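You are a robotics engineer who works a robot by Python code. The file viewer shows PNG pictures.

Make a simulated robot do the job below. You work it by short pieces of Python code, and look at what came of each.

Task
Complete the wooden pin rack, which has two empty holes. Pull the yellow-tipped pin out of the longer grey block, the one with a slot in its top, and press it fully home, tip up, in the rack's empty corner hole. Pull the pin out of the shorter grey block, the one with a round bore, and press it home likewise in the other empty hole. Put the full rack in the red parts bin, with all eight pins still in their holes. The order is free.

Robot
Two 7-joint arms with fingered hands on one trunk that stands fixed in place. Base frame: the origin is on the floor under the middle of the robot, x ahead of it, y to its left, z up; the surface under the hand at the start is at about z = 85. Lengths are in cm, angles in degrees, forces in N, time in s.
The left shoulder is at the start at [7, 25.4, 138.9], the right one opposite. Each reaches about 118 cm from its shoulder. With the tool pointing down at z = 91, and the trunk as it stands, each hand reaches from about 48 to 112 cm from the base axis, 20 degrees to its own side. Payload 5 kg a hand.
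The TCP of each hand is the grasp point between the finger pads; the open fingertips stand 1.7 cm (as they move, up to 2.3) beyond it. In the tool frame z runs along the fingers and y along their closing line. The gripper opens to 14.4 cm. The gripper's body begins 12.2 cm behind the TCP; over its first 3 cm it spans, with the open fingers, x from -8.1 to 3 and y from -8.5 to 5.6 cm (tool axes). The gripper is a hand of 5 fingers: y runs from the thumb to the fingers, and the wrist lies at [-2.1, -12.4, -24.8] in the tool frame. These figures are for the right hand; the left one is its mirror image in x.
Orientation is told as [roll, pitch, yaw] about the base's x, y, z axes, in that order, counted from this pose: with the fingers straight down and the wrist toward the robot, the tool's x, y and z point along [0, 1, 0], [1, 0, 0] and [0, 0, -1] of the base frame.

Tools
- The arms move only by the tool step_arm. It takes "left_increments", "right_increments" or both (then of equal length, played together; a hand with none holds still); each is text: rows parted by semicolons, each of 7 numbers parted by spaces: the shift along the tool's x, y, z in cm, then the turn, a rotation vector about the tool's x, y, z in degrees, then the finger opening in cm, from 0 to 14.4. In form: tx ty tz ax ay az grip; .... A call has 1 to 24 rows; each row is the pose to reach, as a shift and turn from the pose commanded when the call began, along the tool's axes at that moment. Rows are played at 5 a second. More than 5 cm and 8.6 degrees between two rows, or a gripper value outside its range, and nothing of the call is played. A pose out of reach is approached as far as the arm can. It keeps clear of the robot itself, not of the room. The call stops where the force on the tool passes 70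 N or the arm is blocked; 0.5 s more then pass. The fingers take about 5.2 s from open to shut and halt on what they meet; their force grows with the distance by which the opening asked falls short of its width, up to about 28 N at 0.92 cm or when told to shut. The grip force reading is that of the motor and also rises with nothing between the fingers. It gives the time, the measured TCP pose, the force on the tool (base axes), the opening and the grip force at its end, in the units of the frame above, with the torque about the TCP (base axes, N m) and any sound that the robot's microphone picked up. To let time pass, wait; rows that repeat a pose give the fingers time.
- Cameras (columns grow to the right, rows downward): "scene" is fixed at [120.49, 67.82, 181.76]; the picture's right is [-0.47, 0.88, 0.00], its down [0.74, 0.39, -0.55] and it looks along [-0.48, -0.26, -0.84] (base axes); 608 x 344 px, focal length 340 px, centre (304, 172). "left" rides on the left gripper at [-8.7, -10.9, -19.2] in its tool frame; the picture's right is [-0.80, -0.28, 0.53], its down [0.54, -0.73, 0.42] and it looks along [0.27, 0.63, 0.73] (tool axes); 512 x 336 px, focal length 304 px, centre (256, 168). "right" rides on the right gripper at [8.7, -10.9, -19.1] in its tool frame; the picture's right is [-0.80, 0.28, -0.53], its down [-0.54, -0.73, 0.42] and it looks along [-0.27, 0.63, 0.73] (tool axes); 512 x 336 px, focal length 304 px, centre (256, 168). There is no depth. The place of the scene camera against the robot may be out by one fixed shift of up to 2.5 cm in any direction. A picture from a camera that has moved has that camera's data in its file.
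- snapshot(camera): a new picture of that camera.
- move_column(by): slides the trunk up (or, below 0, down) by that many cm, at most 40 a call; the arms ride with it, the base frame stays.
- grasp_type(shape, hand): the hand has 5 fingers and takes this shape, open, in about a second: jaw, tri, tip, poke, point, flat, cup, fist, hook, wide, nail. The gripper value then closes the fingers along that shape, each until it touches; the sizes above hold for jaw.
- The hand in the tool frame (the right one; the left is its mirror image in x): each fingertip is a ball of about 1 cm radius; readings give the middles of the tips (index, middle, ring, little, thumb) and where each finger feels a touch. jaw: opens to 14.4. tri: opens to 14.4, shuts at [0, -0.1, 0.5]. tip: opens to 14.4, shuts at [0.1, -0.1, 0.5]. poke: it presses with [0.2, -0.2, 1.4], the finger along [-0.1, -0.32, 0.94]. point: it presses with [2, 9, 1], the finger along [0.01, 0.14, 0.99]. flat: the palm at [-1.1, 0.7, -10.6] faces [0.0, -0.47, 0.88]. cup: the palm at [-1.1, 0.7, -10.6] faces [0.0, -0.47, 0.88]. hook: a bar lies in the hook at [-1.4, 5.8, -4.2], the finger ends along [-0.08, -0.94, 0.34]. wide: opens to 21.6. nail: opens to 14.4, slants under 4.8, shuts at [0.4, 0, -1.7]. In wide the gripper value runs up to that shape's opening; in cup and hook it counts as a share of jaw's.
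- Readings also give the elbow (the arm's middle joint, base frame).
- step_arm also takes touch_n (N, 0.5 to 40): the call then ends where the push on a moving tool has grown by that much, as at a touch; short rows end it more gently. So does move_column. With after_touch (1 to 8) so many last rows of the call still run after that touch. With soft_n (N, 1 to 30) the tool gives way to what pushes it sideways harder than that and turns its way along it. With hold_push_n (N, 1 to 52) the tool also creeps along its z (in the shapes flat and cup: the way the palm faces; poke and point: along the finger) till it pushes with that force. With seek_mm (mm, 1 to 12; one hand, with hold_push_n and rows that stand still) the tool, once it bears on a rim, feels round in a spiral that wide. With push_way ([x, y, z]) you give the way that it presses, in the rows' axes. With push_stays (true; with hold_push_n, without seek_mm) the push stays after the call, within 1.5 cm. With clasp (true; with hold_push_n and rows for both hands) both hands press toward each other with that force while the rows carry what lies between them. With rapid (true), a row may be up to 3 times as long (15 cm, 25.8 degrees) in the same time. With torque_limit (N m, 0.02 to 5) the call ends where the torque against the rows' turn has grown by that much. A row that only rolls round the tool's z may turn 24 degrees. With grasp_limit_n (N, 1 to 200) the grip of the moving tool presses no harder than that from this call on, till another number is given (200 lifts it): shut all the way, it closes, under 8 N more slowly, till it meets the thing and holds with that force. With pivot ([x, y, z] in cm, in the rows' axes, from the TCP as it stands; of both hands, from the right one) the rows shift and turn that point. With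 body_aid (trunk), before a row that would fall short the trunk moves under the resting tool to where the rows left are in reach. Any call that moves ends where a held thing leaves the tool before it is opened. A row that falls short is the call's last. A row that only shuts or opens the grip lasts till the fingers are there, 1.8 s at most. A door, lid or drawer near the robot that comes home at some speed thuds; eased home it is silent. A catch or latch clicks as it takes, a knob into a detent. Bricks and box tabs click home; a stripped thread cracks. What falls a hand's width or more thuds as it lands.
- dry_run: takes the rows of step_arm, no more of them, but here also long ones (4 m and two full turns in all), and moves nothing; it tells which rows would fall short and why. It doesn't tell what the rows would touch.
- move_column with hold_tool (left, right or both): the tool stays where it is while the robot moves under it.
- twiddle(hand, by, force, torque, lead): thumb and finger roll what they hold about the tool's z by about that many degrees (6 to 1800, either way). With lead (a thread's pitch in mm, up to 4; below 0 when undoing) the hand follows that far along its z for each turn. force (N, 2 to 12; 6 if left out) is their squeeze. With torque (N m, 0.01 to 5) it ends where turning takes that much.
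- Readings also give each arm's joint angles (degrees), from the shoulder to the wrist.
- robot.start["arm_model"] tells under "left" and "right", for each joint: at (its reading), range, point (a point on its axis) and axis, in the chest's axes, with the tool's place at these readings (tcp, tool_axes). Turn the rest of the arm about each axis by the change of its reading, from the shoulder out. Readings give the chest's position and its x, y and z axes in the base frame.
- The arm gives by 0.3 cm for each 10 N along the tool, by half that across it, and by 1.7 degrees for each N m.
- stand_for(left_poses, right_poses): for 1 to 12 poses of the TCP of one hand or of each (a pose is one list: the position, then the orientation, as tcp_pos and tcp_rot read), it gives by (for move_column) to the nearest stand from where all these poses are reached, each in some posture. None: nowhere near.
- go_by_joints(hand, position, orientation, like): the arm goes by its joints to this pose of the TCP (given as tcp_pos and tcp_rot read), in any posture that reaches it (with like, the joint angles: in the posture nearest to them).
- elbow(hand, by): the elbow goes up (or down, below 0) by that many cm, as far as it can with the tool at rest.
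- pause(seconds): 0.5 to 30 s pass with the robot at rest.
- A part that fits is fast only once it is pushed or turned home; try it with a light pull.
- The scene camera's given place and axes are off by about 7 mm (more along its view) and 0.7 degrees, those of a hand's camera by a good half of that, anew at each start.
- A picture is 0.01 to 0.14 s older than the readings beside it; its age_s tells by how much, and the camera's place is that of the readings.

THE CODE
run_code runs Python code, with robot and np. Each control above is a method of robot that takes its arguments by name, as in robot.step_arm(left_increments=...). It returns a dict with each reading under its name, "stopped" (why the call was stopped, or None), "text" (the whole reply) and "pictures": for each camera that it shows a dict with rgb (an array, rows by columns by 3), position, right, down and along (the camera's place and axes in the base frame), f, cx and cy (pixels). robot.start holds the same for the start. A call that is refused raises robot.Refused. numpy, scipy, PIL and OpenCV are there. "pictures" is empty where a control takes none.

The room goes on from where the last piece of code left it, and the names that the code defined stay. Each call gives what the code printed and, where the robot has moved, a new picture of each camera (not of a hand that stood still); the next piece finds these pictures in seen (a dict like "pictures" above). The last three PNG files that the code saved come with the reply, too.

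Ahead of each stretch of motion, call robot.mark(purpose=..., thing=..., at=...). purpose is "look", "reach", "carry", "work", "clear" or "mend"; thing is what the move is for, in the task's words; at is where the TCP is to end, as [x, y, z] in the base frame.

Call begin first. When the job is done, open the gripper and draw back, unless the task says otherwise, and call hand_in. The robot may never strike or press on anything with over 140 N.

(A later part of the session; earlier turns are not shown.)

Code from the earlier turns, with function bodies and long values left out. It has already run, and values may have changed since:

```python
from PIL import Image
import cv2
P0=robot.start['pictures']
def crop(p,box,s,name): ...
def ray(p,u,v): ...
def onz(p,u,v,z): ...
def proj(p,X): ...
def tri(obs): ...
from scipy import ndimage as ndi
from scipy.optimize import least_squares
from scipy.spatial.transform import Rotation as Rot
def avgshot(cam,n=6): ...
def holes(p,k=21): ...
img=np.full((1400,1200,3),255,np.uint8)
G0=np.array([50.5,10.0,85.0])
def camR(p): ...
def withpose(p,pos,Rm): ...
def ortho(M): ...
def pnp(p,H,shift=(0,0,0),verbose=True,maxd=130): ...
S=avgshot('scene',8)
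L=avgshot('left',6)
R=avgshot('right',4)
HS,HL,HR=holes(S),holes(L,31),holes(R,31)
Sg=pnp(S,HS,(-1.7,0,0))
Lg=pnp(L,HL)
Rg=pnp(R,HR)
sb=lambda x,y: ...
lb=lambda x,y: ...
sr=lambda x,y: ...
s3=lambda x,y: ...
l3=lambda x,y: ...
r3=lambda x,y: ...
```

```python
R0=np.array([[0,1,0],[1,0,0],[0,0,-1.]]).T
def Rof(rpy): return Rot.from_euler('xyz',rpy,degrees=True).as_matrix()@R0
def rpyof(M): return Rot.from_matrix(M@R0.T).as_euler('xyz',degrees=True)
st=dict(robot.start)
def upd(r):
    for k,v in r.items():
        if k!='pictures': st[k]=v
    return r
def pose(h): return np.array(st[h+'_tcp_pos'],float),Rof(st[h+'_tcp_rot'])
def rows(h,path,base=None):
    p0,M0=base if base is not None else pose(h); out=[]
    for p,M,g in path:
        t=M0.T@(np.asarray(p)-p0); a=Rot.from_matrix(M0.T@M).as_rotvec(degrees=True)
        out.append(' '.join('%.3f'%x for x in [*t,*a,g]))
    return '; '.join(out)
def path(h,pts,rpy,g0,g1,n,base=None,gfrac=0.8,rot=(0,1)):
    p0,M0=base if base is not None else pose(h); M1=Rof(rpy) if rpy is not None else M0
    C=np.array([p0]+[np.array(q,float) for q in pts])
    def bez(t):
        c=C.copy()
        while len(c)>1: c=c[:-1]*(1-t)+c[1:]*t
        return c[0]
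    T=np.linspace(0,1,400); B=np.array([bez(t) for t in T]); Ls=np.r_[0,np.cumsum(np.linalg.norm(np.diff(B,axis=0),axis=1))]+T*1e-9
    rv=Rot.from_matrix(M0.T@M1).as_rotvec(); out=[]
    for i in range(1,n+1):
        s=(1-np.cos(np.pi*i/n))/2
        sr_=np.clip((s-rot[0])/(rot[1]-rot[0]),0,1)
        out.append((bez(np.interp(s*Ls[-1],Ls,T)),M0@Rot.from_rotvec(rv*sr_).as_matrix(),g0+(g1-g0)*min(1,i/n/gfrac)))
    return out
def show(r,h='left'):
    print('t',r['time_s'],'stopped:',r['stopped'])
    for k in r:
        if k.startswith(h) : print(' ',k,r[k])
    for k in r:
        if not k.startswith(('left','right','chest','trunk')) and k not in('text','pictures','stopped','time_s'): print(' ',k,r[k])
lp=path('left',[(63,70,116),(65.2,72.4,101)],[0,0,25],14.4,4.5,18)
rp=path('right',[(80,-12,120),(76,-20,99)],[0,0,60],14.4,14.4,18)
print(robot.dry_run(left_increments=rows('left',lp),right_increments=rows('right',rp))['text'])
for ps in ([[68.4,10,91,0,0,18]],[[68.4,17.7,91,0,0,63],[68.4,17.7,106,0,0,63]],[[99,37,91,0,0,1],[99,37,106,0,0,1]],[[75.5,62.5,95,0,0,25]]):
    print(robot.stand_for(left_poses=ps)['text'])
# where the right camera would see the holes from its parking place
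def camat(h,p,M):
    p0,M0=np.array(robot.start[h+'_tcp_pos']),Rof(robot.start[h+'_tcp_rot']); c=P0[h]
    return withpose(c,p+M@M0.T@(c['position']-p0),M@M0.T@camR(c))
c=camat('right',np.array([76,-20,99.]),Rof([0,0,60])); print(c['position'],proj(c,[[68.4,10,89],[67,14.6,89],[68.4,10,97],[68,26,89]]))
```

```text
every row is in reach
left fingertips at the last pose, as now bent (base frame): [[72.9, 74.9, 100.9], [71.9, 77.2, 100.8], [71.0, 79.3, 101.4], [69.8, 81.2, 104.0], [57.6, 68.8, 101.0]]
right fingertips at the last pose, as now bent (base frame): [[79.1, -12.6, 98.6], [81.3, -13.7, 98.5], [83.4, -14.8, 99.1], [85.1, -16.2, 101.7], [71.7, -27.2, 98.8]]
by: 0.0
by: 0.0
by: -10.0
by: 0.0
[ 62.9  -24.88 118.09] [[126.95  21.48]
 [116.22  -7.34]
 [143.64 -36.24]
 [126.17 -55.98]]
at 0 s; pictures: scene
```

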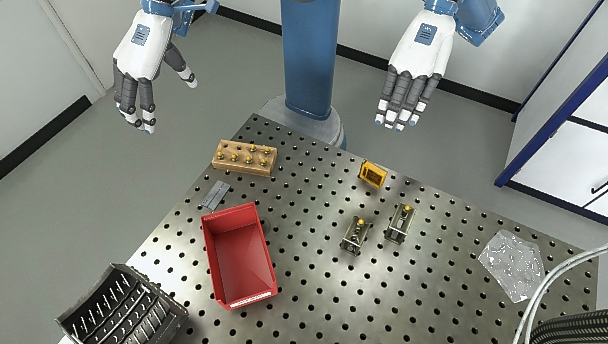

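```python
allp=[[68.4,10,91,0,0,18],[68.4,10,100,0,0,18],[68.4,17.7,91,0,0,63],[68.4,17.7,106,0,0,63],[99,37,90.5,0,0,1],[99,37,106,0,0,1],[75.5,62.5,95,0,0,25],[65.2,72.4,102,0,0,25]]
print(robot.stand_for(left_poses=allp)['text'])
for x in (95,97,99,101,103,105): print(x,robot.stand_for(left_poses=[[x,37,90.5,0,0,1]])['text'])
for p_,o_ in (([76,-18,101],[0,-25,60]),([78,-16,102],[0,-25,65]),([76,-16,102],[0,-20,75]),([78,-14,102],[0,-30,55])):
    M=Rof(o_); c=camat('right',np.array(p_,float),M); print(p_,o_,c['position'],proj(c,[[68.4,10,89],[67,14.6,89],[68.4,10,97],[68,26,89]]).round(0).tolist(), M[:,2])
    print(robot.dry_run(right_increments=rows('right',path('right',[p_],o_,14.4,14.4,18)))['text'])
# own kinematic model, for posture checks
def fk(h,q,chest=None):
    m=robot.start['arm_model'][h]; T=np.eye(4); pts=[]
    for a,p_,ax,qq in zip(m['at'],m['point'],m['axis'],q):
        pts.append(T[:3,:3]@p_+T[:3,3]); Rr=Rot.from_rotvec(np.radians(qq-a)*np.array(ax)/np.linalg.norm(ax)).as_matrix()
        A=np.eye(4);A[:3,:3]=Rr;A[:3,3]=np.array(p_)-Rr@p_; T=T@A
    C=np.array(st['chest axes']).T; c=np.array(st['chest position']) if chest is None else chest
    return C@(T[:3,:3]@m['tcp']+T[:3,3])+c, ortho(C@T[:3,:3]@np.array(m['tool_axes']).T), np.array(pts)@C.T+c
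def ik(h,p,M,q0,dz=0):
    m=robot.start['arm_model'][h]; rg=np.array(m['range']); c=np.array(st['chest position'])+[0,0,dz]
    def f(q):
        a,b,_=fk(h,q,c); return np.r_[a-p,Rot.from_matrix(M.T@b).as_rotvec(degrees=True),0.003*(q-q0)]
    r=least_squares(f,np.clip(q0,rg[:,0]+.1,rg[:,1]-.1),bounds=(rg[:,0],rg[:,1])); return r.x,np.abs(r.fun[:6]).max(),fk(h,r.x,c)[2]
print(fk('left',st['left_joint angles'])[:2])
for dz in (-12,):
    for a in allp:
        q,e,pts=ik('left',np.array(a[:3]),Rof(a[3:]),np.array(st['left_joint angles']),dz); print(dz,a,q.round(0),round(e,2),pts[3])
```

```text
by: 0.0
95 by: -20.0
97 by: -20.0
99 by: -20.0
101 by: -20.0
103 by: -20.0
105 by: None
[76, -18, 101] [0, -25, 60] [ 59.38 -29.   113.75] [[82.0, 110.0], [70.0, 88.0], [106.0, 60.0], [78.0, 54.0]] [ 0.21  0.37 -0.91]
every row is in reach
right fingertips at the last pose, as now bent (base frame): [[78.8, -11.0, 104.1], [81.1, -12.2, 104.0], [83.0, -13.5, 104.6], [84.2, -15.8, 106.8], [72.1, -24.4, 97.3]]
[78, -16, 102] [0, -25, 65] [ 62.4  -28.4  114.75] [[81.0, 122.0], [73.0, 100.0], [106.0, 73.0], [87.0, 67.0]] [ 0.18  0.38 -0.91]
every row is in reach
right fingertips at the last pose, as now bent (base frame): [[80.2, -8.8, 105.1], [82.5, -9.7, 105.0], [84.6, -10.9, 105.6], [86.0, -13.0, 107.8], [74.7, -22.7, 98.3]]
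[76, -16, 102] [0, -20, 75] [ 63.09 -29.79 116.25] [[140.0, 123.0], [136.0, 103.0], [165.0, 80.0], [151.0, 74.0]] [ 0.09  0.33 -0.94]
every row is in reach
right fingertips at the last pose, as now bent (base frame): [[77.0, -8.3, 104.4], [79.4, -8.8, 104.3], [81.6, -9.5, 104.9], [83.5, -11.2, 107.3], [73.8, -23.5, 99.0]]
[78, -14, 102] [0, -30, 55] [ 59.88 -24.36 113.14] [[30.0, 140.0], [15.0, 114.0], [58.0, 82.0], [23.0, 72.0]] [ 0.29  0.41 -0.87]
every row is in reach
right fingertips at the last pose, as now bent (base frame): [[81.3, -7.6, 105.7], [83.4, -8.9, 105.7], [85.2, -10.4, 106.3], [86.1, -12.9, 108.4], [73.8, -19.8, 97.7]]
(array([ 54.77,  58.42, 123.62]), array([[-0.,  1.,  0.],
       [ 1.,  0.,  0.],
       [ 0.,  0., -1.]]))
-12 [68.4, 10, 91, 0, 0, 18] [  31.   13.  -34.  117.   -1. -112.   49.] 0.0 [33.46 33.9  89.11]
-12 [68.4, 10, 100, 0, 0, 18] [  57.   28.  -55.  119.   29. -115.   76.] 0.0 [ 43.87  45.   105.37]
-12 [68.4, 17.7, 91, 0, 0, 63] [  77.   34.  -89.  109.   52. -115.  133.] 0.0 [ 46.96  48.58 118.17]
-12 [68.4, 17.7, 106, 0, 0, 63] [  98.   34.  -95.  111.   71. -115.  134.] 0.0 [ 47.46  48.78 132.36]
-12 [99, 37, 90.5, 0, 0, 1] [ 54.  20. -16.  60.  23. -73.   5.] 0.0 [ 44.88  40.23 103.42]
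-12 [99, 37, 106, 0, 0, 1] [ 64.  21. -18.  62.  26. -85.   6.] 0.0 [ 48.21  41.12 110.69]
-12 [75.5, 62.5, 95, 0, 0, 25] [ 27.  47.  -1.  95.  32. -87.  26.] 0.0 [ 24.61  59.9  100.37]
-12 [65.2, 72.4, 102, 0, 0, 25] [ 10.  64.  14. 100.  50. -84.  25.] 0.0 [ 13.92  67.91 108.18]
at 0 s; pictures: scene
```

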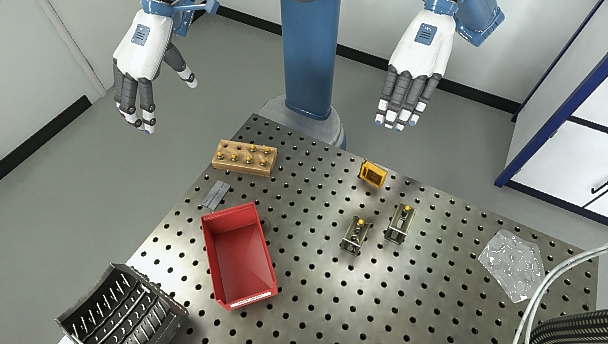

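```python
for a in allp+[[68.4,10,91,0,0,-10],[68.4,10,91,0,0,-27],[99,37,90.5,0,0,-89],[99,37,106,0,0,-89]]:
    q,e,pts=ik('left',np.array(a[:3]),Rof(a[3:]),np.array(st['left_joint angles']),0); print(a,q.round(0),round(e,2),pts[3])
seq=[[65.2,72.4,95,0,0,15],[65.2,72.4,102,0,0,15],[68.4,10,100,0,0,-15],[68.4,10,91,0,0,-15],[68.4,17.7,100,0,0,63],[68.4,17.7,91,0,0,63],[68.4,17.7,106,0,0,63],[99,37,106,0,0,1],[99,37,90.5,0,0,1]]
print(robot.dry_run(left_increments=rows('left',[(a[:3],Rof(a[3:]),5) for a in seq]))['text'])
```

```text
[68.4, 10, 91, 0, 0, 18] [ 20.  12. -33. 111.  -8. -98.  49.] 0.0 [25.94 32.96 96.68]
[68.4, 10, 100, 0, 0, 18] [  28.   13.  -34.  116.   -3. -109.   49.] 0.0 [31.48 33.75 99.77]
[68.4, 17.7, 91, 0, 0, 63] [  20.    1.  -24.  104.  -31. -115.   70.] 0.0 [26.32 24.92 96.19]
[68.4, 17.7, 106, 0, 0, 63] [  82.   34.  -91.  110.   56. -115.  134.] 0.0 [ 47.42  48.73 133.19]
[99, 37, 90.5, 0, 0, 1] [ 49.  17. -15.  52.  21. -62.   2.] 0.0 [ 43.32  38.31 112.08]
[99, 37, 106, 0, 0, 1] [ 56.  20. -17.  61.  24. -76.   5.] 0.0 [ 45.56  40.59 116.79]
[75.5, 62.5, 95, 0, 0, 25] [ 19.  43.   0.  91.  27. -76.  25.] 0.0 [ 21.79  57.12 107.63]
[65.2, 72.4, 102, 0, 0, 25] [  3.  56.  15.  98.  42. -76.  22.] 0.0 [ 11.98  64.66 113.66]
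[68.4, 10, 91, 0, 0, -10] [ 19.  16. -29. 113.  10. -86.  24.] 0.0 [24.75 37.   97.08]
[68.4, 10, 91, 0, 0, -27] [ 20.  19. -27. 111.  24. -82.   8.] 0.0 [25.31 39.33 98.04]
[99, 37, 90.5, 0, 0, -89] [  71.   14.   -5.    9.   45.  -86. -106.] 7.19 [ 51.24  36.74 127.79]
[99, 37, 106, 0, 0, -89] [  81.   15.   -5.    9.   43.  -95. -101.] 5.41 [ 52.38  37.08 135.08]
every row is in reach
left fingertips at the last pose, as now bent (base frame): [[107.1, 36.1, 90.4], [107.2, 38.6, 90.3], [107.2, 40.9, 90.9], [106.9, 43.1, 93.5], [90.7, 36.7, 90.6]]
at 0 s; pictures: scene
```

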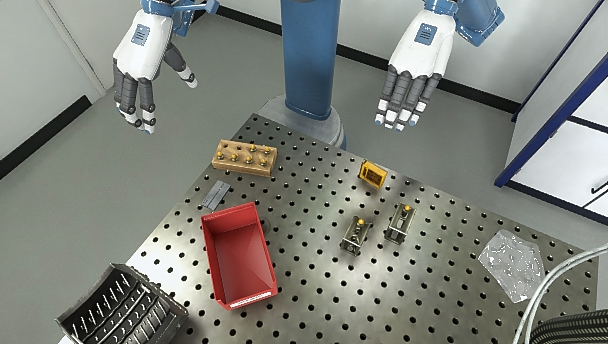

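```python
views=[]  # (camera, tcp pos, tool axes, grid-fitted picture)
views.append(('left',*pose('left'),Lg)); views.append(('right',*pose('right'),Rg))
robot.mark(purpose='reach',thing='yellow-tipped pin in the longer grey block',at=[65.2,72.4,100])
r=upd(robot.grasp_type(shape='tri',hand='left')); print(r['left_fingertips'])
lp=path('left',[(64,71,114),(65.0,72.5,100)],[0,0,15],14.4,3.6,18,gfrac=0.7)
rp=path('right',[(80,-12,120),(76,-18,102)],[0,-20,72],14.4,14.4,18)
r=upd(robot.step_arm(left_increments=rows('left',lp),right_increments=rows('right',rp))); print(r['text'])
```

```text
[[-1.29, 8.01, 0.44], [1.31, 8.1, 0.6], [3.75, -1.0, -7.57], [5.17, -1.36, -8.13], [0.08, -8.24, 0.27]]
time_s: 5.6
left_tcp_pos: [64.91, 72.34, 100.5]
left_tcp_rot: [-0.1, 0.2, 14.9]
left_wrist_force: [0.8, 0.1, -0.2]
left_ft_torque: [0.02, 0.0, 0.0]
left_gripper_width: 3.46
left_gripper_force: 0.0
left_shape: tri
left_fingertips: [[-1.36, 2.77, 0.63], [1.25, 2.73, 0.53], [3.47, -0.96, -7.79], [5.15, -1.15, -8.68], [-0.01, -2.88, 0.47]]
left_joint angles: [-0.3, 58.0, 16.3, 96.1, 51.1, -70.3, 11.7]
left_elbow: [10.39, 65.49, 114.79]
right_tcp_pos: [75.82, -17.96, 102.16]
right_tcp_rot: [-0.3, -19.9, 72.0]
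right_wrist_force: [-0.2, 0.5, 0.6]
right_ft_torque: [-0.01, -0.01, 0.01]
right_gripper_width: 14.41
right_gripper_force: 0.0
right_shape: jaw
right_fingertips: [[0.87, 8.13, 0.49], [-1.59, 8.19, 0.6], [-3.98, 8.24, -0.02], [-6.05, 8.02, -2.68], [0.01, -8.27, 0.32]]
right_joint angles: [36.2, 37.8, -27.8, 92.2, 90.2, -68.3, -49.1]
right_elbow: [31.93, -52.86, 110.15]
left joints allow a turn about the tool's z of: [170.0, -80.0]
right joints allow a turn about the tool's z of: [130.0, -140.0]
trunk travel left (down, up): [-48.7, 45.3]
chest position: [0.68, 0.33, 138.92]
chest axes: [[1.0, 0.0, -0.0045], [0.0, 1.0, -0.0014], [0.0045, 0.0014, 1.0]]
at 6 s; pictures: scene, right, left
```

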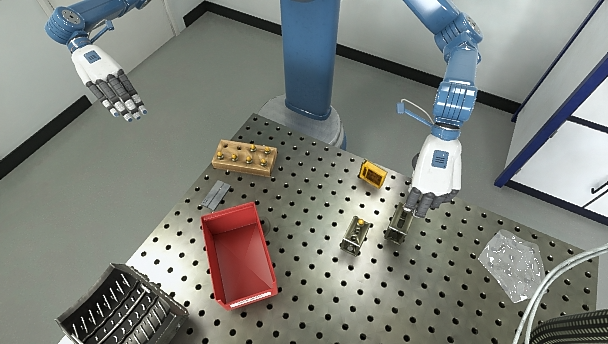

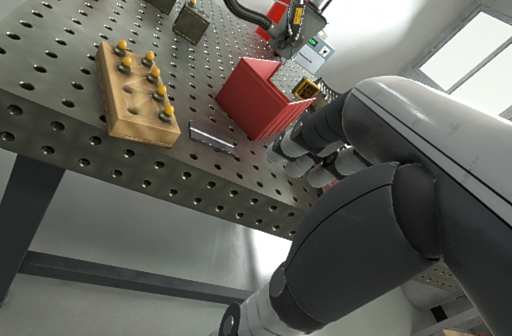

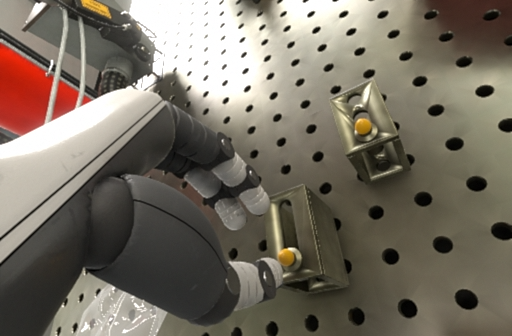

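```python
def mountfit(h):
    # camera pose (grid frame) in the tool, from the last view of that hand
    _,p,M,c=[v for v in views if v[0]==h][-1]; return M.T@(c['position']-p),M.T@camR(c)
def look(h,n=4,add=True):
    q=avgshot(h,n); p,M=pose(h)
    # tool axes from the nominal camera axes (more digits than tcp_rot)
    M0=Rof(robot.start[h+'_tcp_rot']); M=ortho(camR(q))@ortho(camR(P0[h])).T@M0
    t,Rm=mountfit(h); q2=withpose(q,p+M@t,M@Rm)
    g=pnp(q2,holes(q2,41),maxd=90); g['tcp']=p; g['M']=M
    if add: views.append((h,p,M,g))
    return g
L1=look('left'); R1=look('right')
def handeye():
    nom={}
    for h in('left','right'):
        p0,M0=np.array(robot.start[h+'_tcp_pos']),Rof(robot.start[h+'_tcp_rot']); nom[h]=(M0.T@(P0[h]['position']-p0),M0.T@ortho(camR(P0[h])))
    def f(x):
        out=[x[4:7]/0.3,x[7:10]/0.4,x[10:13]/0.3,x[13:16]/0.4,[x[3]/0.5]]
        Rg_=Rot.from_euler('z',x[3],degrees=True).as_matrix(); c0=np.array([70,40,85.])
        for h,p,M,c in views:
            k=4 if h=='left' else 10
            pc=p+M@(nom[h][0]+x[k:k+3]); Rc=M@Rot.from_rotvec(x[k+3:k+6],degrees=True).as_matrix()@nom[h][1]
            out+= [(Rg_@(c['position']-c0)+c0+x[:3]-pc)/0.06, Rot.from_matrix(Rg_@camR(c)@Rc.T).as_rotvec(degrees=True)/0.08]
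        return np.concatenate(out)
    r=least_squares(f,np.zeros(16)); print('grid->base',r.x[:4],'L',r.x[4:10],'R',r.x[10:]); print('sd',np.sqrt(np.diag(np.linalg.inv(r.jac.T@r.jac))))
    print(r.fun[13:].reshape(-1,6)*[.06,.06,.06,.08,.08,.08]); return r.x,nom
HE,nom=handeye()
crop(L1,(205,170,345,310),7,'a.png'); crop(R1,(85,30,195,155),8,'b.png'); crop(L1,(320,70,420,190),8,'c.png')
```

```text
n 61 rms 0.2 med 0.07 dpos [ 0.02 -0.06 -0.25] drot [-0.07  0.03 -0.02]
n 30 rms 0.291 med 0.113 dpos [ 0.58 -0.51 -0.03] drot [-0.2   0.13  0.14]
grid->base [-0.48 -0.03  0.01 -0.14] L [-0.42  0.06 -0.24  0.26 -0.03  1.15] R [ 0.21 -0.19  0.23  0.56  0.04 -0.24]
sd [0.1  0.09 0.2  0.1  0.11 0.13 0.2  0.06 0.06 0.11 0.09 0.08 0.2  0.06 0.06 0.11]
[[-0.02 -0.02  0.13  0.03 -0.02 -0.01]
 [-0.02  0.03 -0.08 -0.03 -0.11 -0.05]
 [ 0.02  0.01 -0.12 -0.04  0.02 -0.04]
 [ 0.02 -0.02  0.07 -0.12  0.05  0.07]]
at 6 s; pictures: a.png, b.png, c.png
```

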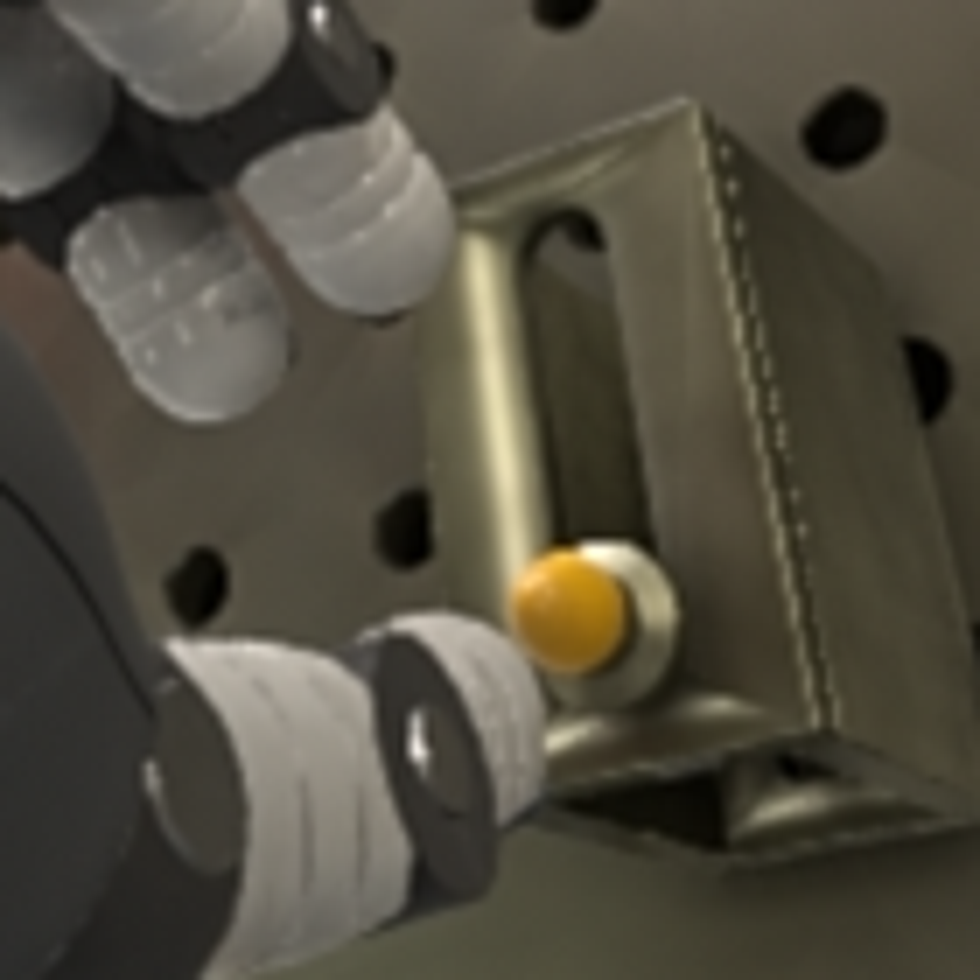

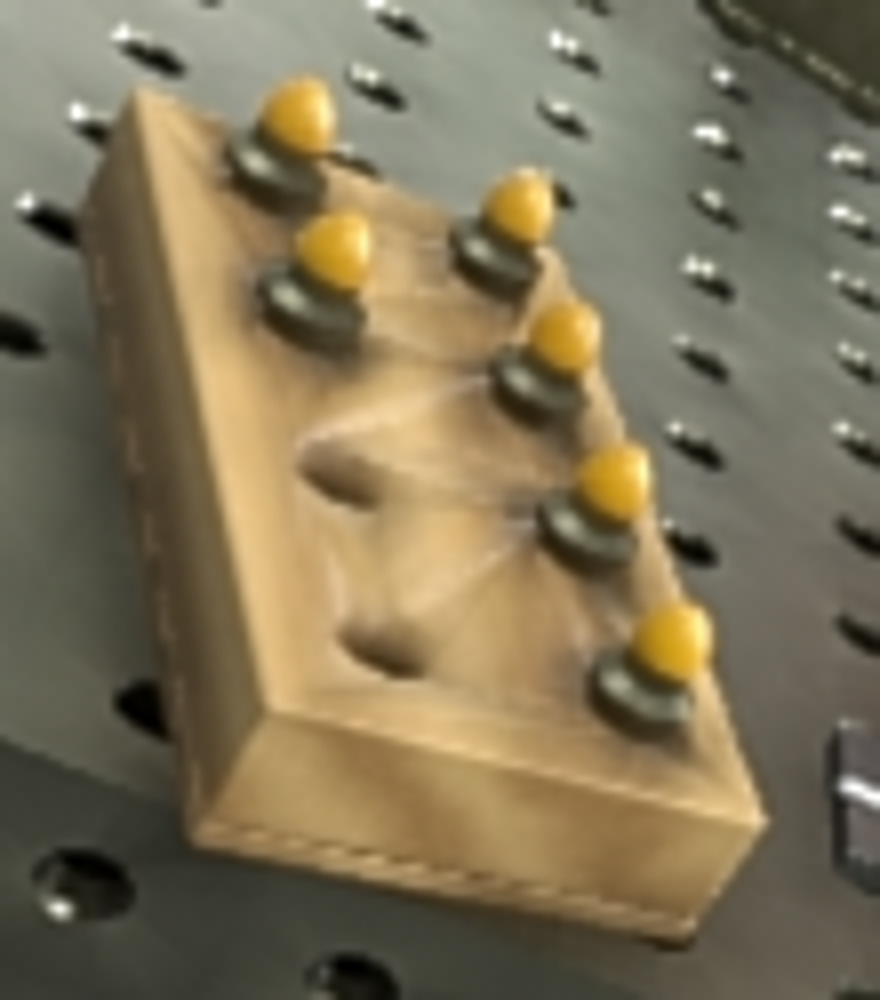

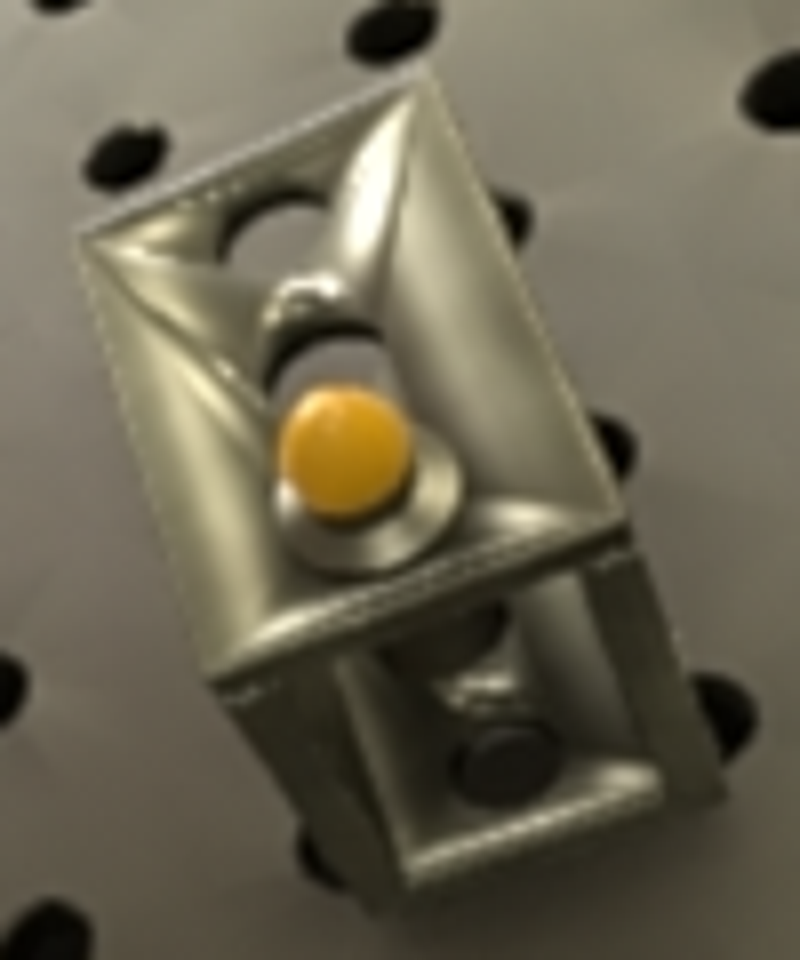

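```python
def rect(p,X,half=2.5,n=500,grid=True):
    X=np.array(X,float); d=X-p['position']; d/=np.linalg.norm(d)
    rt=np.cross(d,[0,0,1.]); rt/=np.linalg.norm(rt); dn=np.cross(d,rt)
    s=(np.arange(n)+.5)/n*2*half-half; A,B=np.meshgrid(s,s)
    U=proj(p,X+A[...,None]*rt+B[...,None]*dn).astype(np.float32)-.5
    im=np.clip(cv2.remap(np.asarray(p['rgb'],np.float32),U[...,0],U[...,1],cv2.INTER_CUBIC),0,255).astype(np.uint8)
    D=np.linalg.norm(X-p['position'])
    v=dict(position=p['position'],right=rt,down=dn,along=d,f=D*n/2/half,cx=n/2,cy=n/2,rgb=im)
    return v
def ring(v,X,r,col=(0,255,255),dots=True):
    for t in np.linspace(0,6.283,40,endpoint=False):
        u=proj(v,np.array(X)+r*np.array([np.cos(t),np.sin(t),0])); cv2.circle(v['rgb'],(int(u[0]),int(u[1])),1,col,-1)
def yel(p,X,rad=1.6):
    v=rect(p,X,rad,200); a=v['rgb'].astype(float); m=(a[...,0]-a[...,2]>0.42*a[...,0])&(a[...,0]>70)&(a[...,0]>1.12*a[...,1])
    lab,n=ndi.label(m); m=ndi.binary_fill_holes(lab==np.argmax(np.bincount(lab.ravel())[1:])+1)
    ys,xs=np.nonzero(m); o,d=ray(v,xs.mean()+.5,ys.mean()+.5); u=proj(p,o+d*30)
    return (p,u[0],u[1])
PL=tri([yel(c,[65.2,72.4,94.55]) for c in (Sg,Lg,L1)]); PS=tri([yel(c,[75.5,62.5,94.55]) for c in (Sg,Lg,L1)]); print(PL,PS,sep='\n')
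rb=lambda x,y:(R1,85+x/8,30+y/8)
for a,b in zip([(307,257),(440,279),(246,338),(390,362),(537,385),(682,408),(580,266),(724,290),(262,192),(167,418),(820,275)],[(385,647),(343,476),(672,640),(615,483),(566,338),(520,207),(335,250),(298,116),(270,712),(768,822),(138,86)]): print(tri([sr(*a),rb(*b)]))
ims=[]
for X in ([73.2,11.4,90],[71.7,16.1,90],[65.4,19.4,90]):
    v=rect(R1,X,2.5,500); print('elev',np.degrees(np.arcsin(-v['along'][2]))); ims.append(v['rgb'])
ims2=[rect(L1,[65.2,72.4,94],2.5,500)['rgb'],rect(L1,[75.5,62.5,94],2.5,500)['rgb'],rect(R1,[75.5,62.5,91],6,500)['rgb']]
Image.fromarray(np.vstack([np.hstack(ims),np.hstack(ims2)])).save('a.png')
```

```text
(array([65.25, 72.51, 94.4 ]), [array([ 0.2, -0. ]), array([ 0. , -0.2]), array([0.4, 0. ])])
(array([75.56, 62.51, 94.52]), [array([ 0., -0.]), array([ 0.1, -0.1]), array([-0.2,  0. ])])
(array([68.27,  9.82, 88.66]), [array([-0.1,  0.1]), array([-0.2, -0.2])])
(array([66.83, 14.46, 88.76]), [array([ 0.1, -0.1]), array([0.3, 0.3])])
(array([73.02, 11.28, 90.61]), [array([ 0.1, -0.1]), array([0.2, 0.2])])
(array([71.53, 16.01, 90.56]), [array([ 0.1, -0.1]), array([0.2, 0.3])])
(array([70.02, 20.81, 90.59]), [array([ 0.1, -0.1]), array([0.2, 0.2])])
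(array([68.52, 25.5 , 90.61]), [array([ 0.2, -0.2]), array([0.3, 0.4])])
(array([65.2 , 19.34, 90.58]), [array([ 0.1, -0.1]), array([0.2, 0.2])])
(array([63.71, 24.12, 90.55]), [array([ 0.1, -0.1]), array([0.2, 0.3])])
(array([66.67,  6.69, 88.56]), [array([-0.2,  0.2]), array([-0.5, -0.6])])
(array([76.09,  9.73, 88.71]), [array([-0.1,  0.1]), array([-0.2, -0.2])])
(array([60.62, 25.77, 88.66]), [array([-0.2,  0.3]), array([-0.4, -0.6])])
elev 30.889093787481052
elev 28.593940807820314
elev 27.384773693811454
at 6 s; pictures: a.png
```

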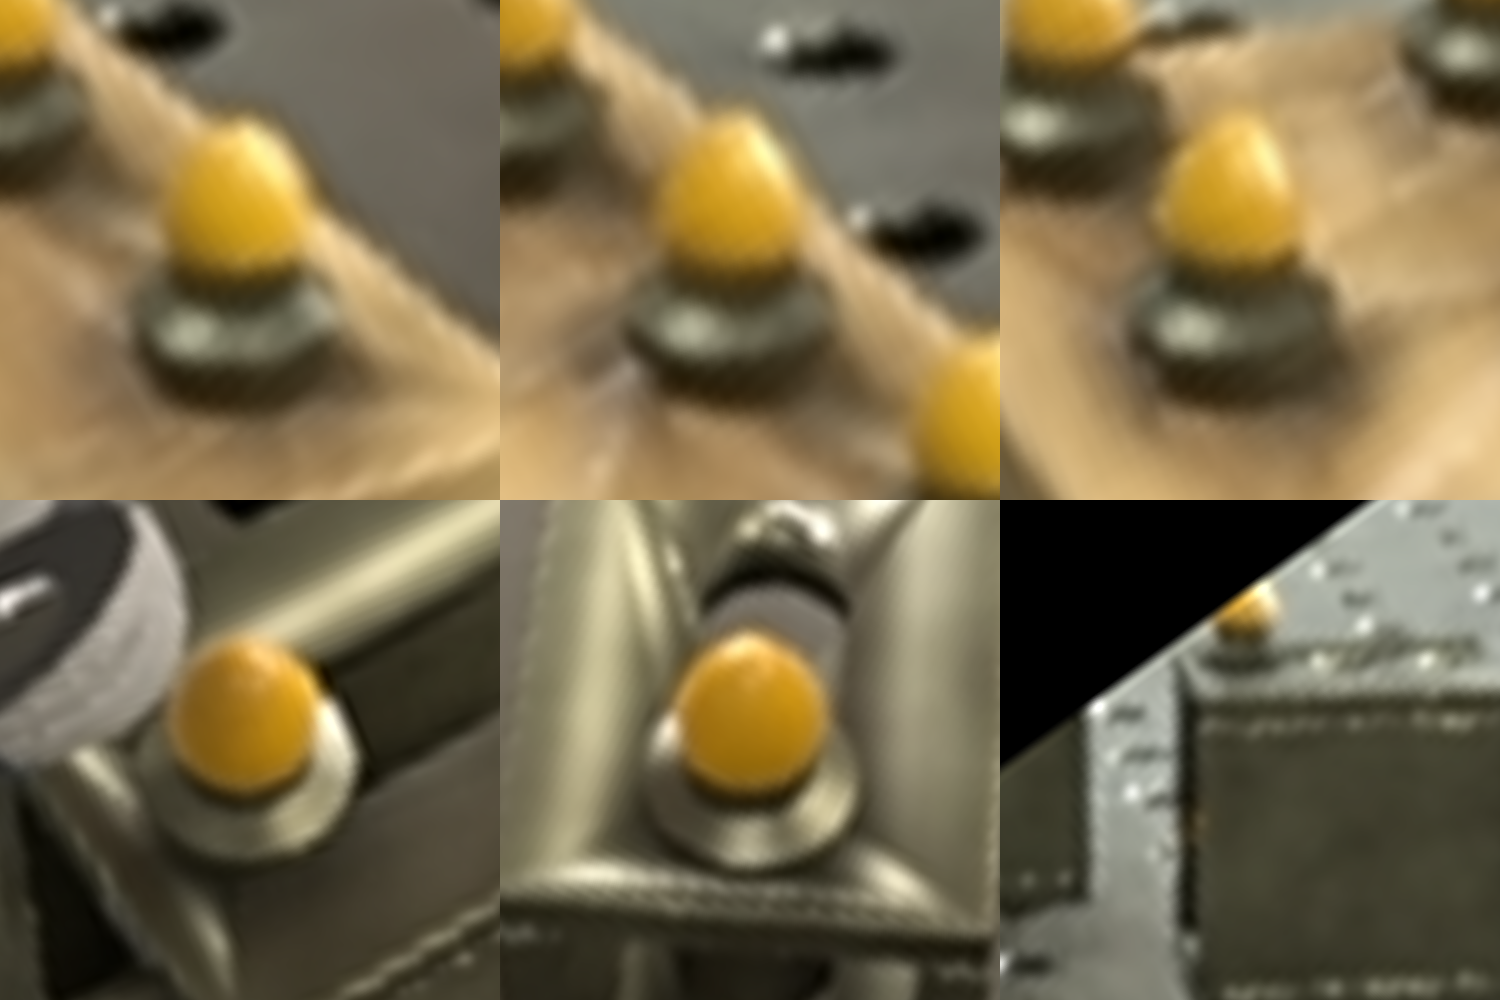

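```python
def g2b(X): return Rot.from_euler('z',HE[3],degrees=True).apply(np.array(X,float)-[70,40,85])+[70,40,85]+HE[:3]
def b2g(X): return Rot.from_euler('z',-HE[3],degrees=True).apply(np.array(X,float)-HE[:3]-[70,40,85])+[70,40,85]
def tipsover(c,X,half=5,n=900,h='left'):
    v=rect(c,X,half,n); p,M=pose(h)
    for t in st[h+'_fingertips']:
        Y=b2g(p+M@t); u=proj(v,Y); rr=v['f']*1.0/np.linalg.norm(Y-v['position'])
        cv2.circle(v['rgb'],(int(u[0]),int(u[1])),int(rr),(0,255,0),1)
    return v
Image.fromarray(tipsover(L1,b2g(pose('left')[0]))['rgb']).save('a.png')
l1=lambda x,y:(L1,205+x/7,170+y/7); l1c=lambda x,y:(L1,320+x/8,70+y/8)
for a,b,c in zip([(605,420),(513,613)],[(410,838),(280,527)],[(828,728),(692,98)]): print('long',tri([sb(*a),lb(*b),l1(*c)]))
for a,b,c in zip([(238,530),(372,588),(280,772),(147,708)],[(555,295),(410,388),(318,183),(447,92)],[(628,525),(207,682),(76,235),(427,66)]): print('short',tri([sb(*a),lb(*b),l1c(*c)]))
print(g2b(PL[0]),g2b(PS[0]))
```

```text
long (array([63.45, 69.97, 92.63]), [array([-0.9,  0. ]), array([-1.4,  0.7]), array([0.4, 0.8])])
long (array([72.56, 69.88, 93.17]), [array([-0.1,  0. ]), array([-0.4,  0.2]), array([ 0.6, -0.1])])
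short (array([74.11, 60.  , 93.03]), [array([-0.3, -0.1]), array([-0. ,  0.3]), array([-0.8, -0.1])])
short (array([74.05, 64.99, 93.12]), [array([-0.7, -0.1]), array([-1. ,  0.8]), array([ 0.5, -0.1])])
short (array([81.81, 64.93, 93.05]), [array([-0.2, -0. ]), array([-0.7,  0. ]), array([0.7, 0.5])])
short (array([81.85, 60.03, 93.12]), [array([-0.1, -0.1]), array([-0. , -0.3]), array([-0.4,  0.7])])
[64.85 72.49 94.41] [75.14 62.47 94.53]
at 6 s; pictures: a.png
```

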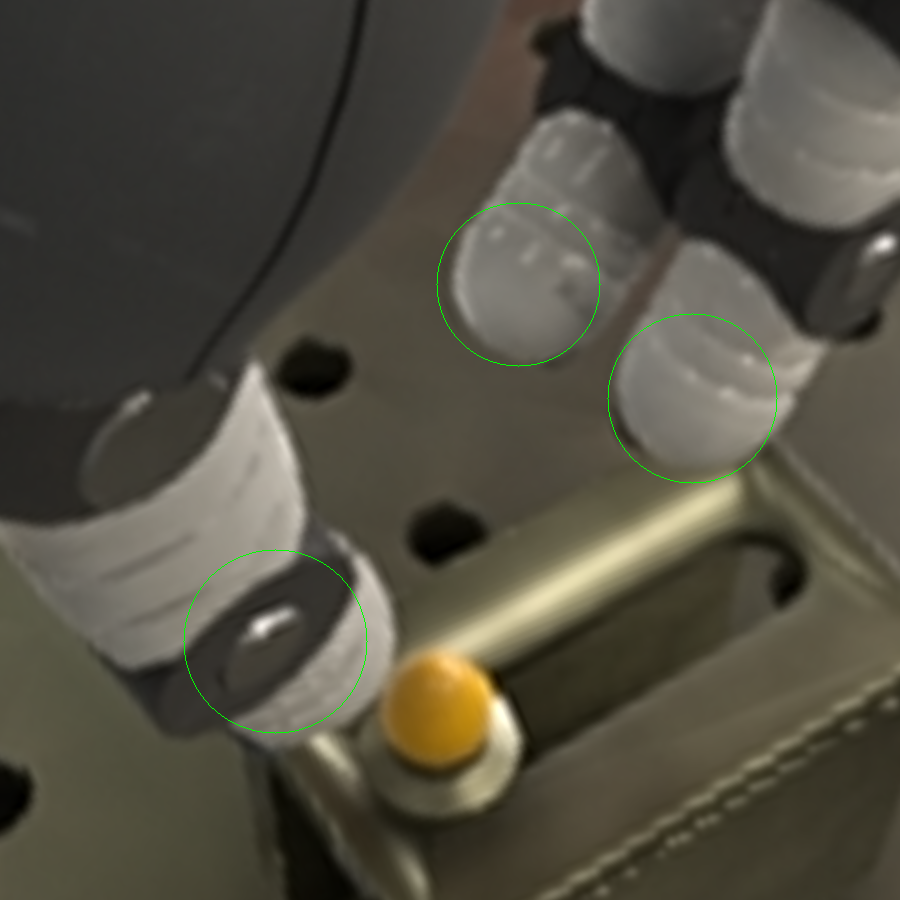

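```python
Mb=Rof([0,0,15]); pinL=g2b(PL[0]); off=np.array([-0.05,0.28,0])
tg=pinL-Mb@off
robot.mark(purpose='reach',thing='yellow-tipped pin in the longer grey block',at=[tg[0],tg[1],94.7])
lp=[([tg[0],tg[1],z],Mb,g) for z,g in zip([99.6,98.4,97.2,96.2,95.5,95.15,95.0,94.88,94.76,94.64,94.52,94.4],[3.3,3.0]+[2.6]*10)]
r=upd(robot.step_arm(left_increments=rows('left',lp),touch_n=2)); show(r)
L2=look('left'); Image.fromarray(tipsover(L2,PL[0])['rgb']).save('a.png')
```

```text
t 9.1 stopped: stopped in row 10 (left hand): the force on the tool changed by as much as was asked; the commanded pose now lies on the row's line, as far along as the tool got
  left_tcp_pos [64.55, 72.5, 94.82]
  left_tcp_rot [0.0, -0.2, 14.9]
  left_wrist_force [-0.3, 0.3, 0.5]
  left_ft_torque [-0.01, 0.03, -0.01]
  left_gripper_width 2.74
  left_gripper_force 0.0
  left_shape tri
  left_fingertips [[-1.26, 2.29, 0.66], [1.24, 2.33, 0.46], [3.48, -1.06, -7.93], [5.15, -1.12, -8.8], [0.06, -2.37, 0.43]]
  left_joint angles [-2.4, 54.9, 15.3, 93.9, 48.8, -65.3, 10.0]
  left_elbow [9.34, 64.11, 112.84]
  left joints allow a turn about the tool's z of [170.0, -90.0]
  stopped in row 10 (left hand) the force on the tool changed by as much as was asked; the commanded pose now lies on the row's line, as far along as the tool got
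n 41 rms 0.16 med 0.065 dpos [0.05 0.09 0.11] drot [-0.04 -0.03 -0.04]
at 9 s; pictures: scene, left, a.png
```

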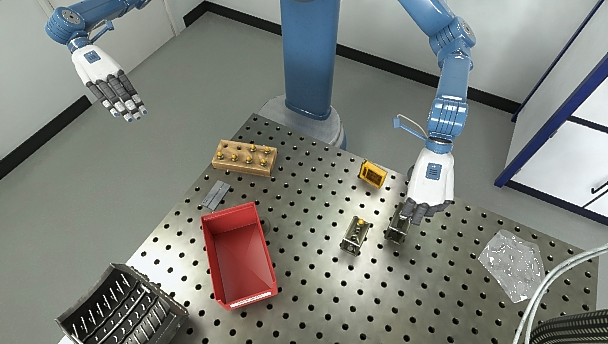

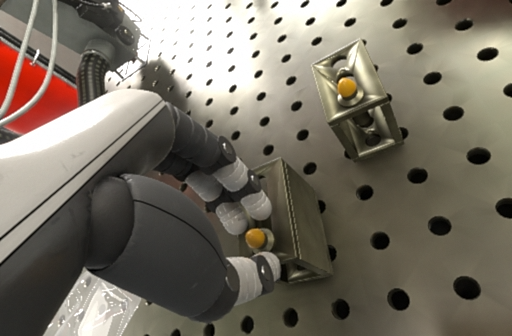

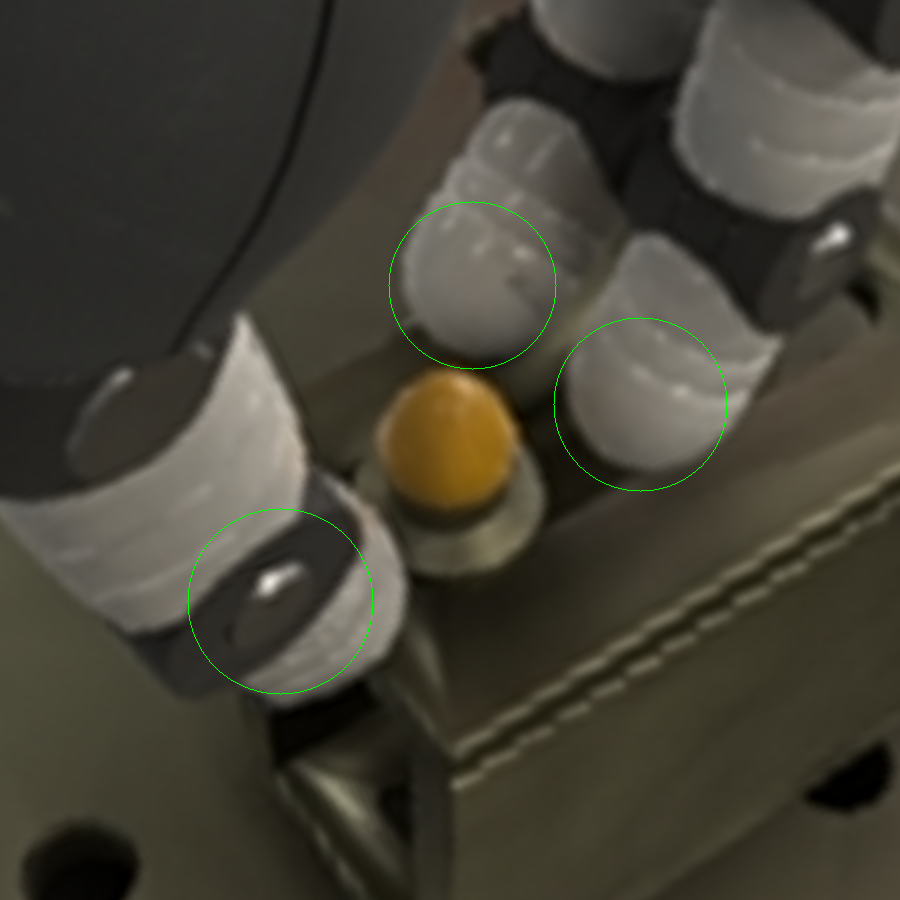

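```python
robot.mark(purpose='reach',thing='yellow-tipped pin in the longer grey block',at=list(pose('left')[0]))
r=upd(robot.step_arm(left_increments='0 0 0 0 0 0 0; 0 0 0 0 0 0 0',grasp_limit_n=18)); show(r)
L3=look('left',add=False); Image.fromarray(tipsover(L3,PL[0])['rgb']).save('a.png')
```

```text
t 11.2 stopped: None
  left_tcp_pos [64.74, 72.57, 94.83]
  left_tcp_rot [0.0, -0.2, 14.9]
  left_wrist_force [0.5, -1.1, 1.8]
  left_mean force [-0.07, -0.05, 0.87]
  left_ft_torque [0.01, -0.01, -0.02]
  left_gripper_width 0.53
  left_gripper_force 12.0
  left_shape tri
  left_fingertips [[-1.37, 0.91, 0.62], [1.26, 1.18, 0.64], [3.54, -0.96, -9.0], [5.21, -0.92, -9.79], [0.03, -1.43, 0.32]]
  left_touch [[-0.69, 0.63, 0.63], [0.73, 0.85, 1.35], None, None, [0.02, -0.75, 0.54]]
  left_joint angles [-2.4, 55.0, 15.3, 93.9, 48.7, -65.3, 10.0]
  left_elbow [9.34, 64.11, 112.84]
  left joints allow a turn about the tool's z of [170.0, -90.0]
n 41 rms 0.205 med 0.059 dpos [-0.19 -0.07  0.07] drot [-0.03 -0.02  0.1 ]
at 11 s; pictures: scene, left, a.png
```

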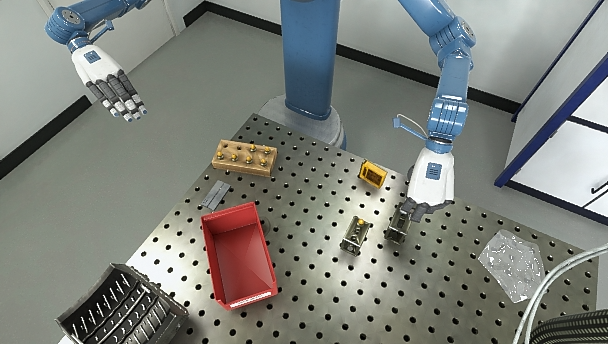

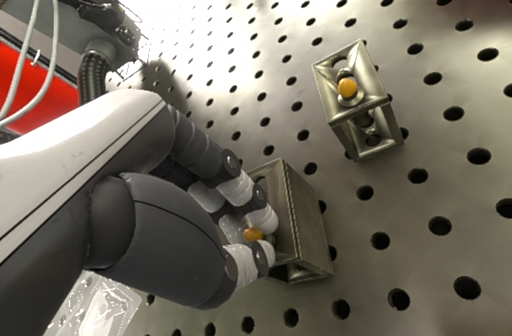

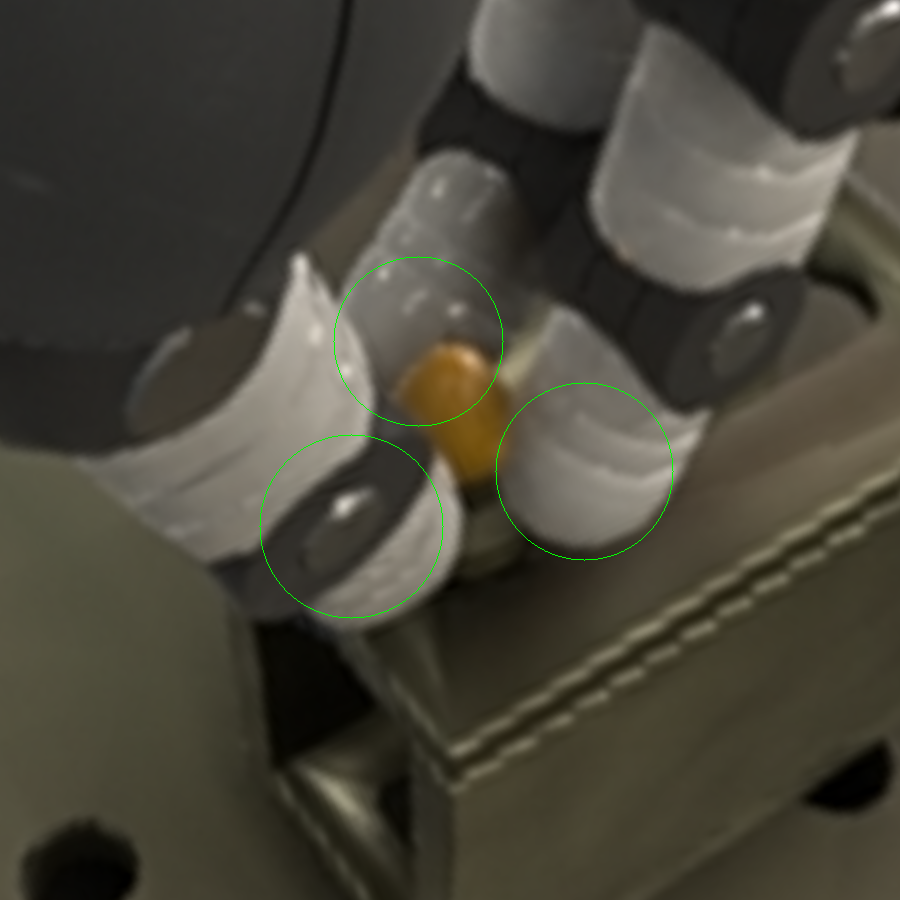

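```python
p,M=pose('left')
robot.mark(purpose='work',thing='yellow-tipped pin in the longer grey block',at=[p[0],p[1],p[2]+6])
zs=[0.15,0.4,0.7,1.1,1.5,2,2.5,3,3.5,4,4.5,5,5.5,6]
r=upd(robot.step_arm(left_increments='; '.join('0 0 %.2f 0 0 0 0'%-z for z in zs),touch_n=20)); show(r)
L4=look('left'); Image.fromarray(tipsover(L4,b2g(pose('left')[0])-[0,0,2])['rgb']).save('a.png')
S4=withpose(avgshot('scene',4),Sg['position'],camR(Sg)); Image.fromarray(rect(S4,b2g(pose('left')[0])-[0,0,2],8,800)['rgb']).save('b.png')
```

```text
t 14.4 stopped: None
  left_tcp_pos [64.66, 72.54, 100.88]
  left_tcp_rot [0.0, -0.2, 14.9]
  left_wrist_force [0.3, 0.0, 0.3]
  left_ft_torque [-0.01, 0.0, 0.03]
  left_gripper_width 0.16
  left_gripper_force 18.1
  left_shape tri
  left_fingertips [[-1.31, 0.8, 0.62], [1.24, 1.17, 0.59], [3.63, -0.61, -9.26], [5.36, -0.85, -10.03], [-0.03, -1.32, 0.42]]
  left_touch [[-0.83, 0.5, 0.61], [0.61, 0.81, 1.44], None, None, [0.03, -0.68, 0.56]]
  left_joint angles [-1.3, 58.1, 17.5, 96.7, 51.3, -70.3, 11.5]
  left_elbow [9.55, 65.07, 115.07]
  left joints allow a turn about the tool's z of [170.0, -80.0]
n 68 rms 0.204 med 0.081 dpos [-0.07 -0.1  -0.  ] drot [0.03 0.19 0.09]
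at 14 s; pictures: scene, left, a.png, b.png
```

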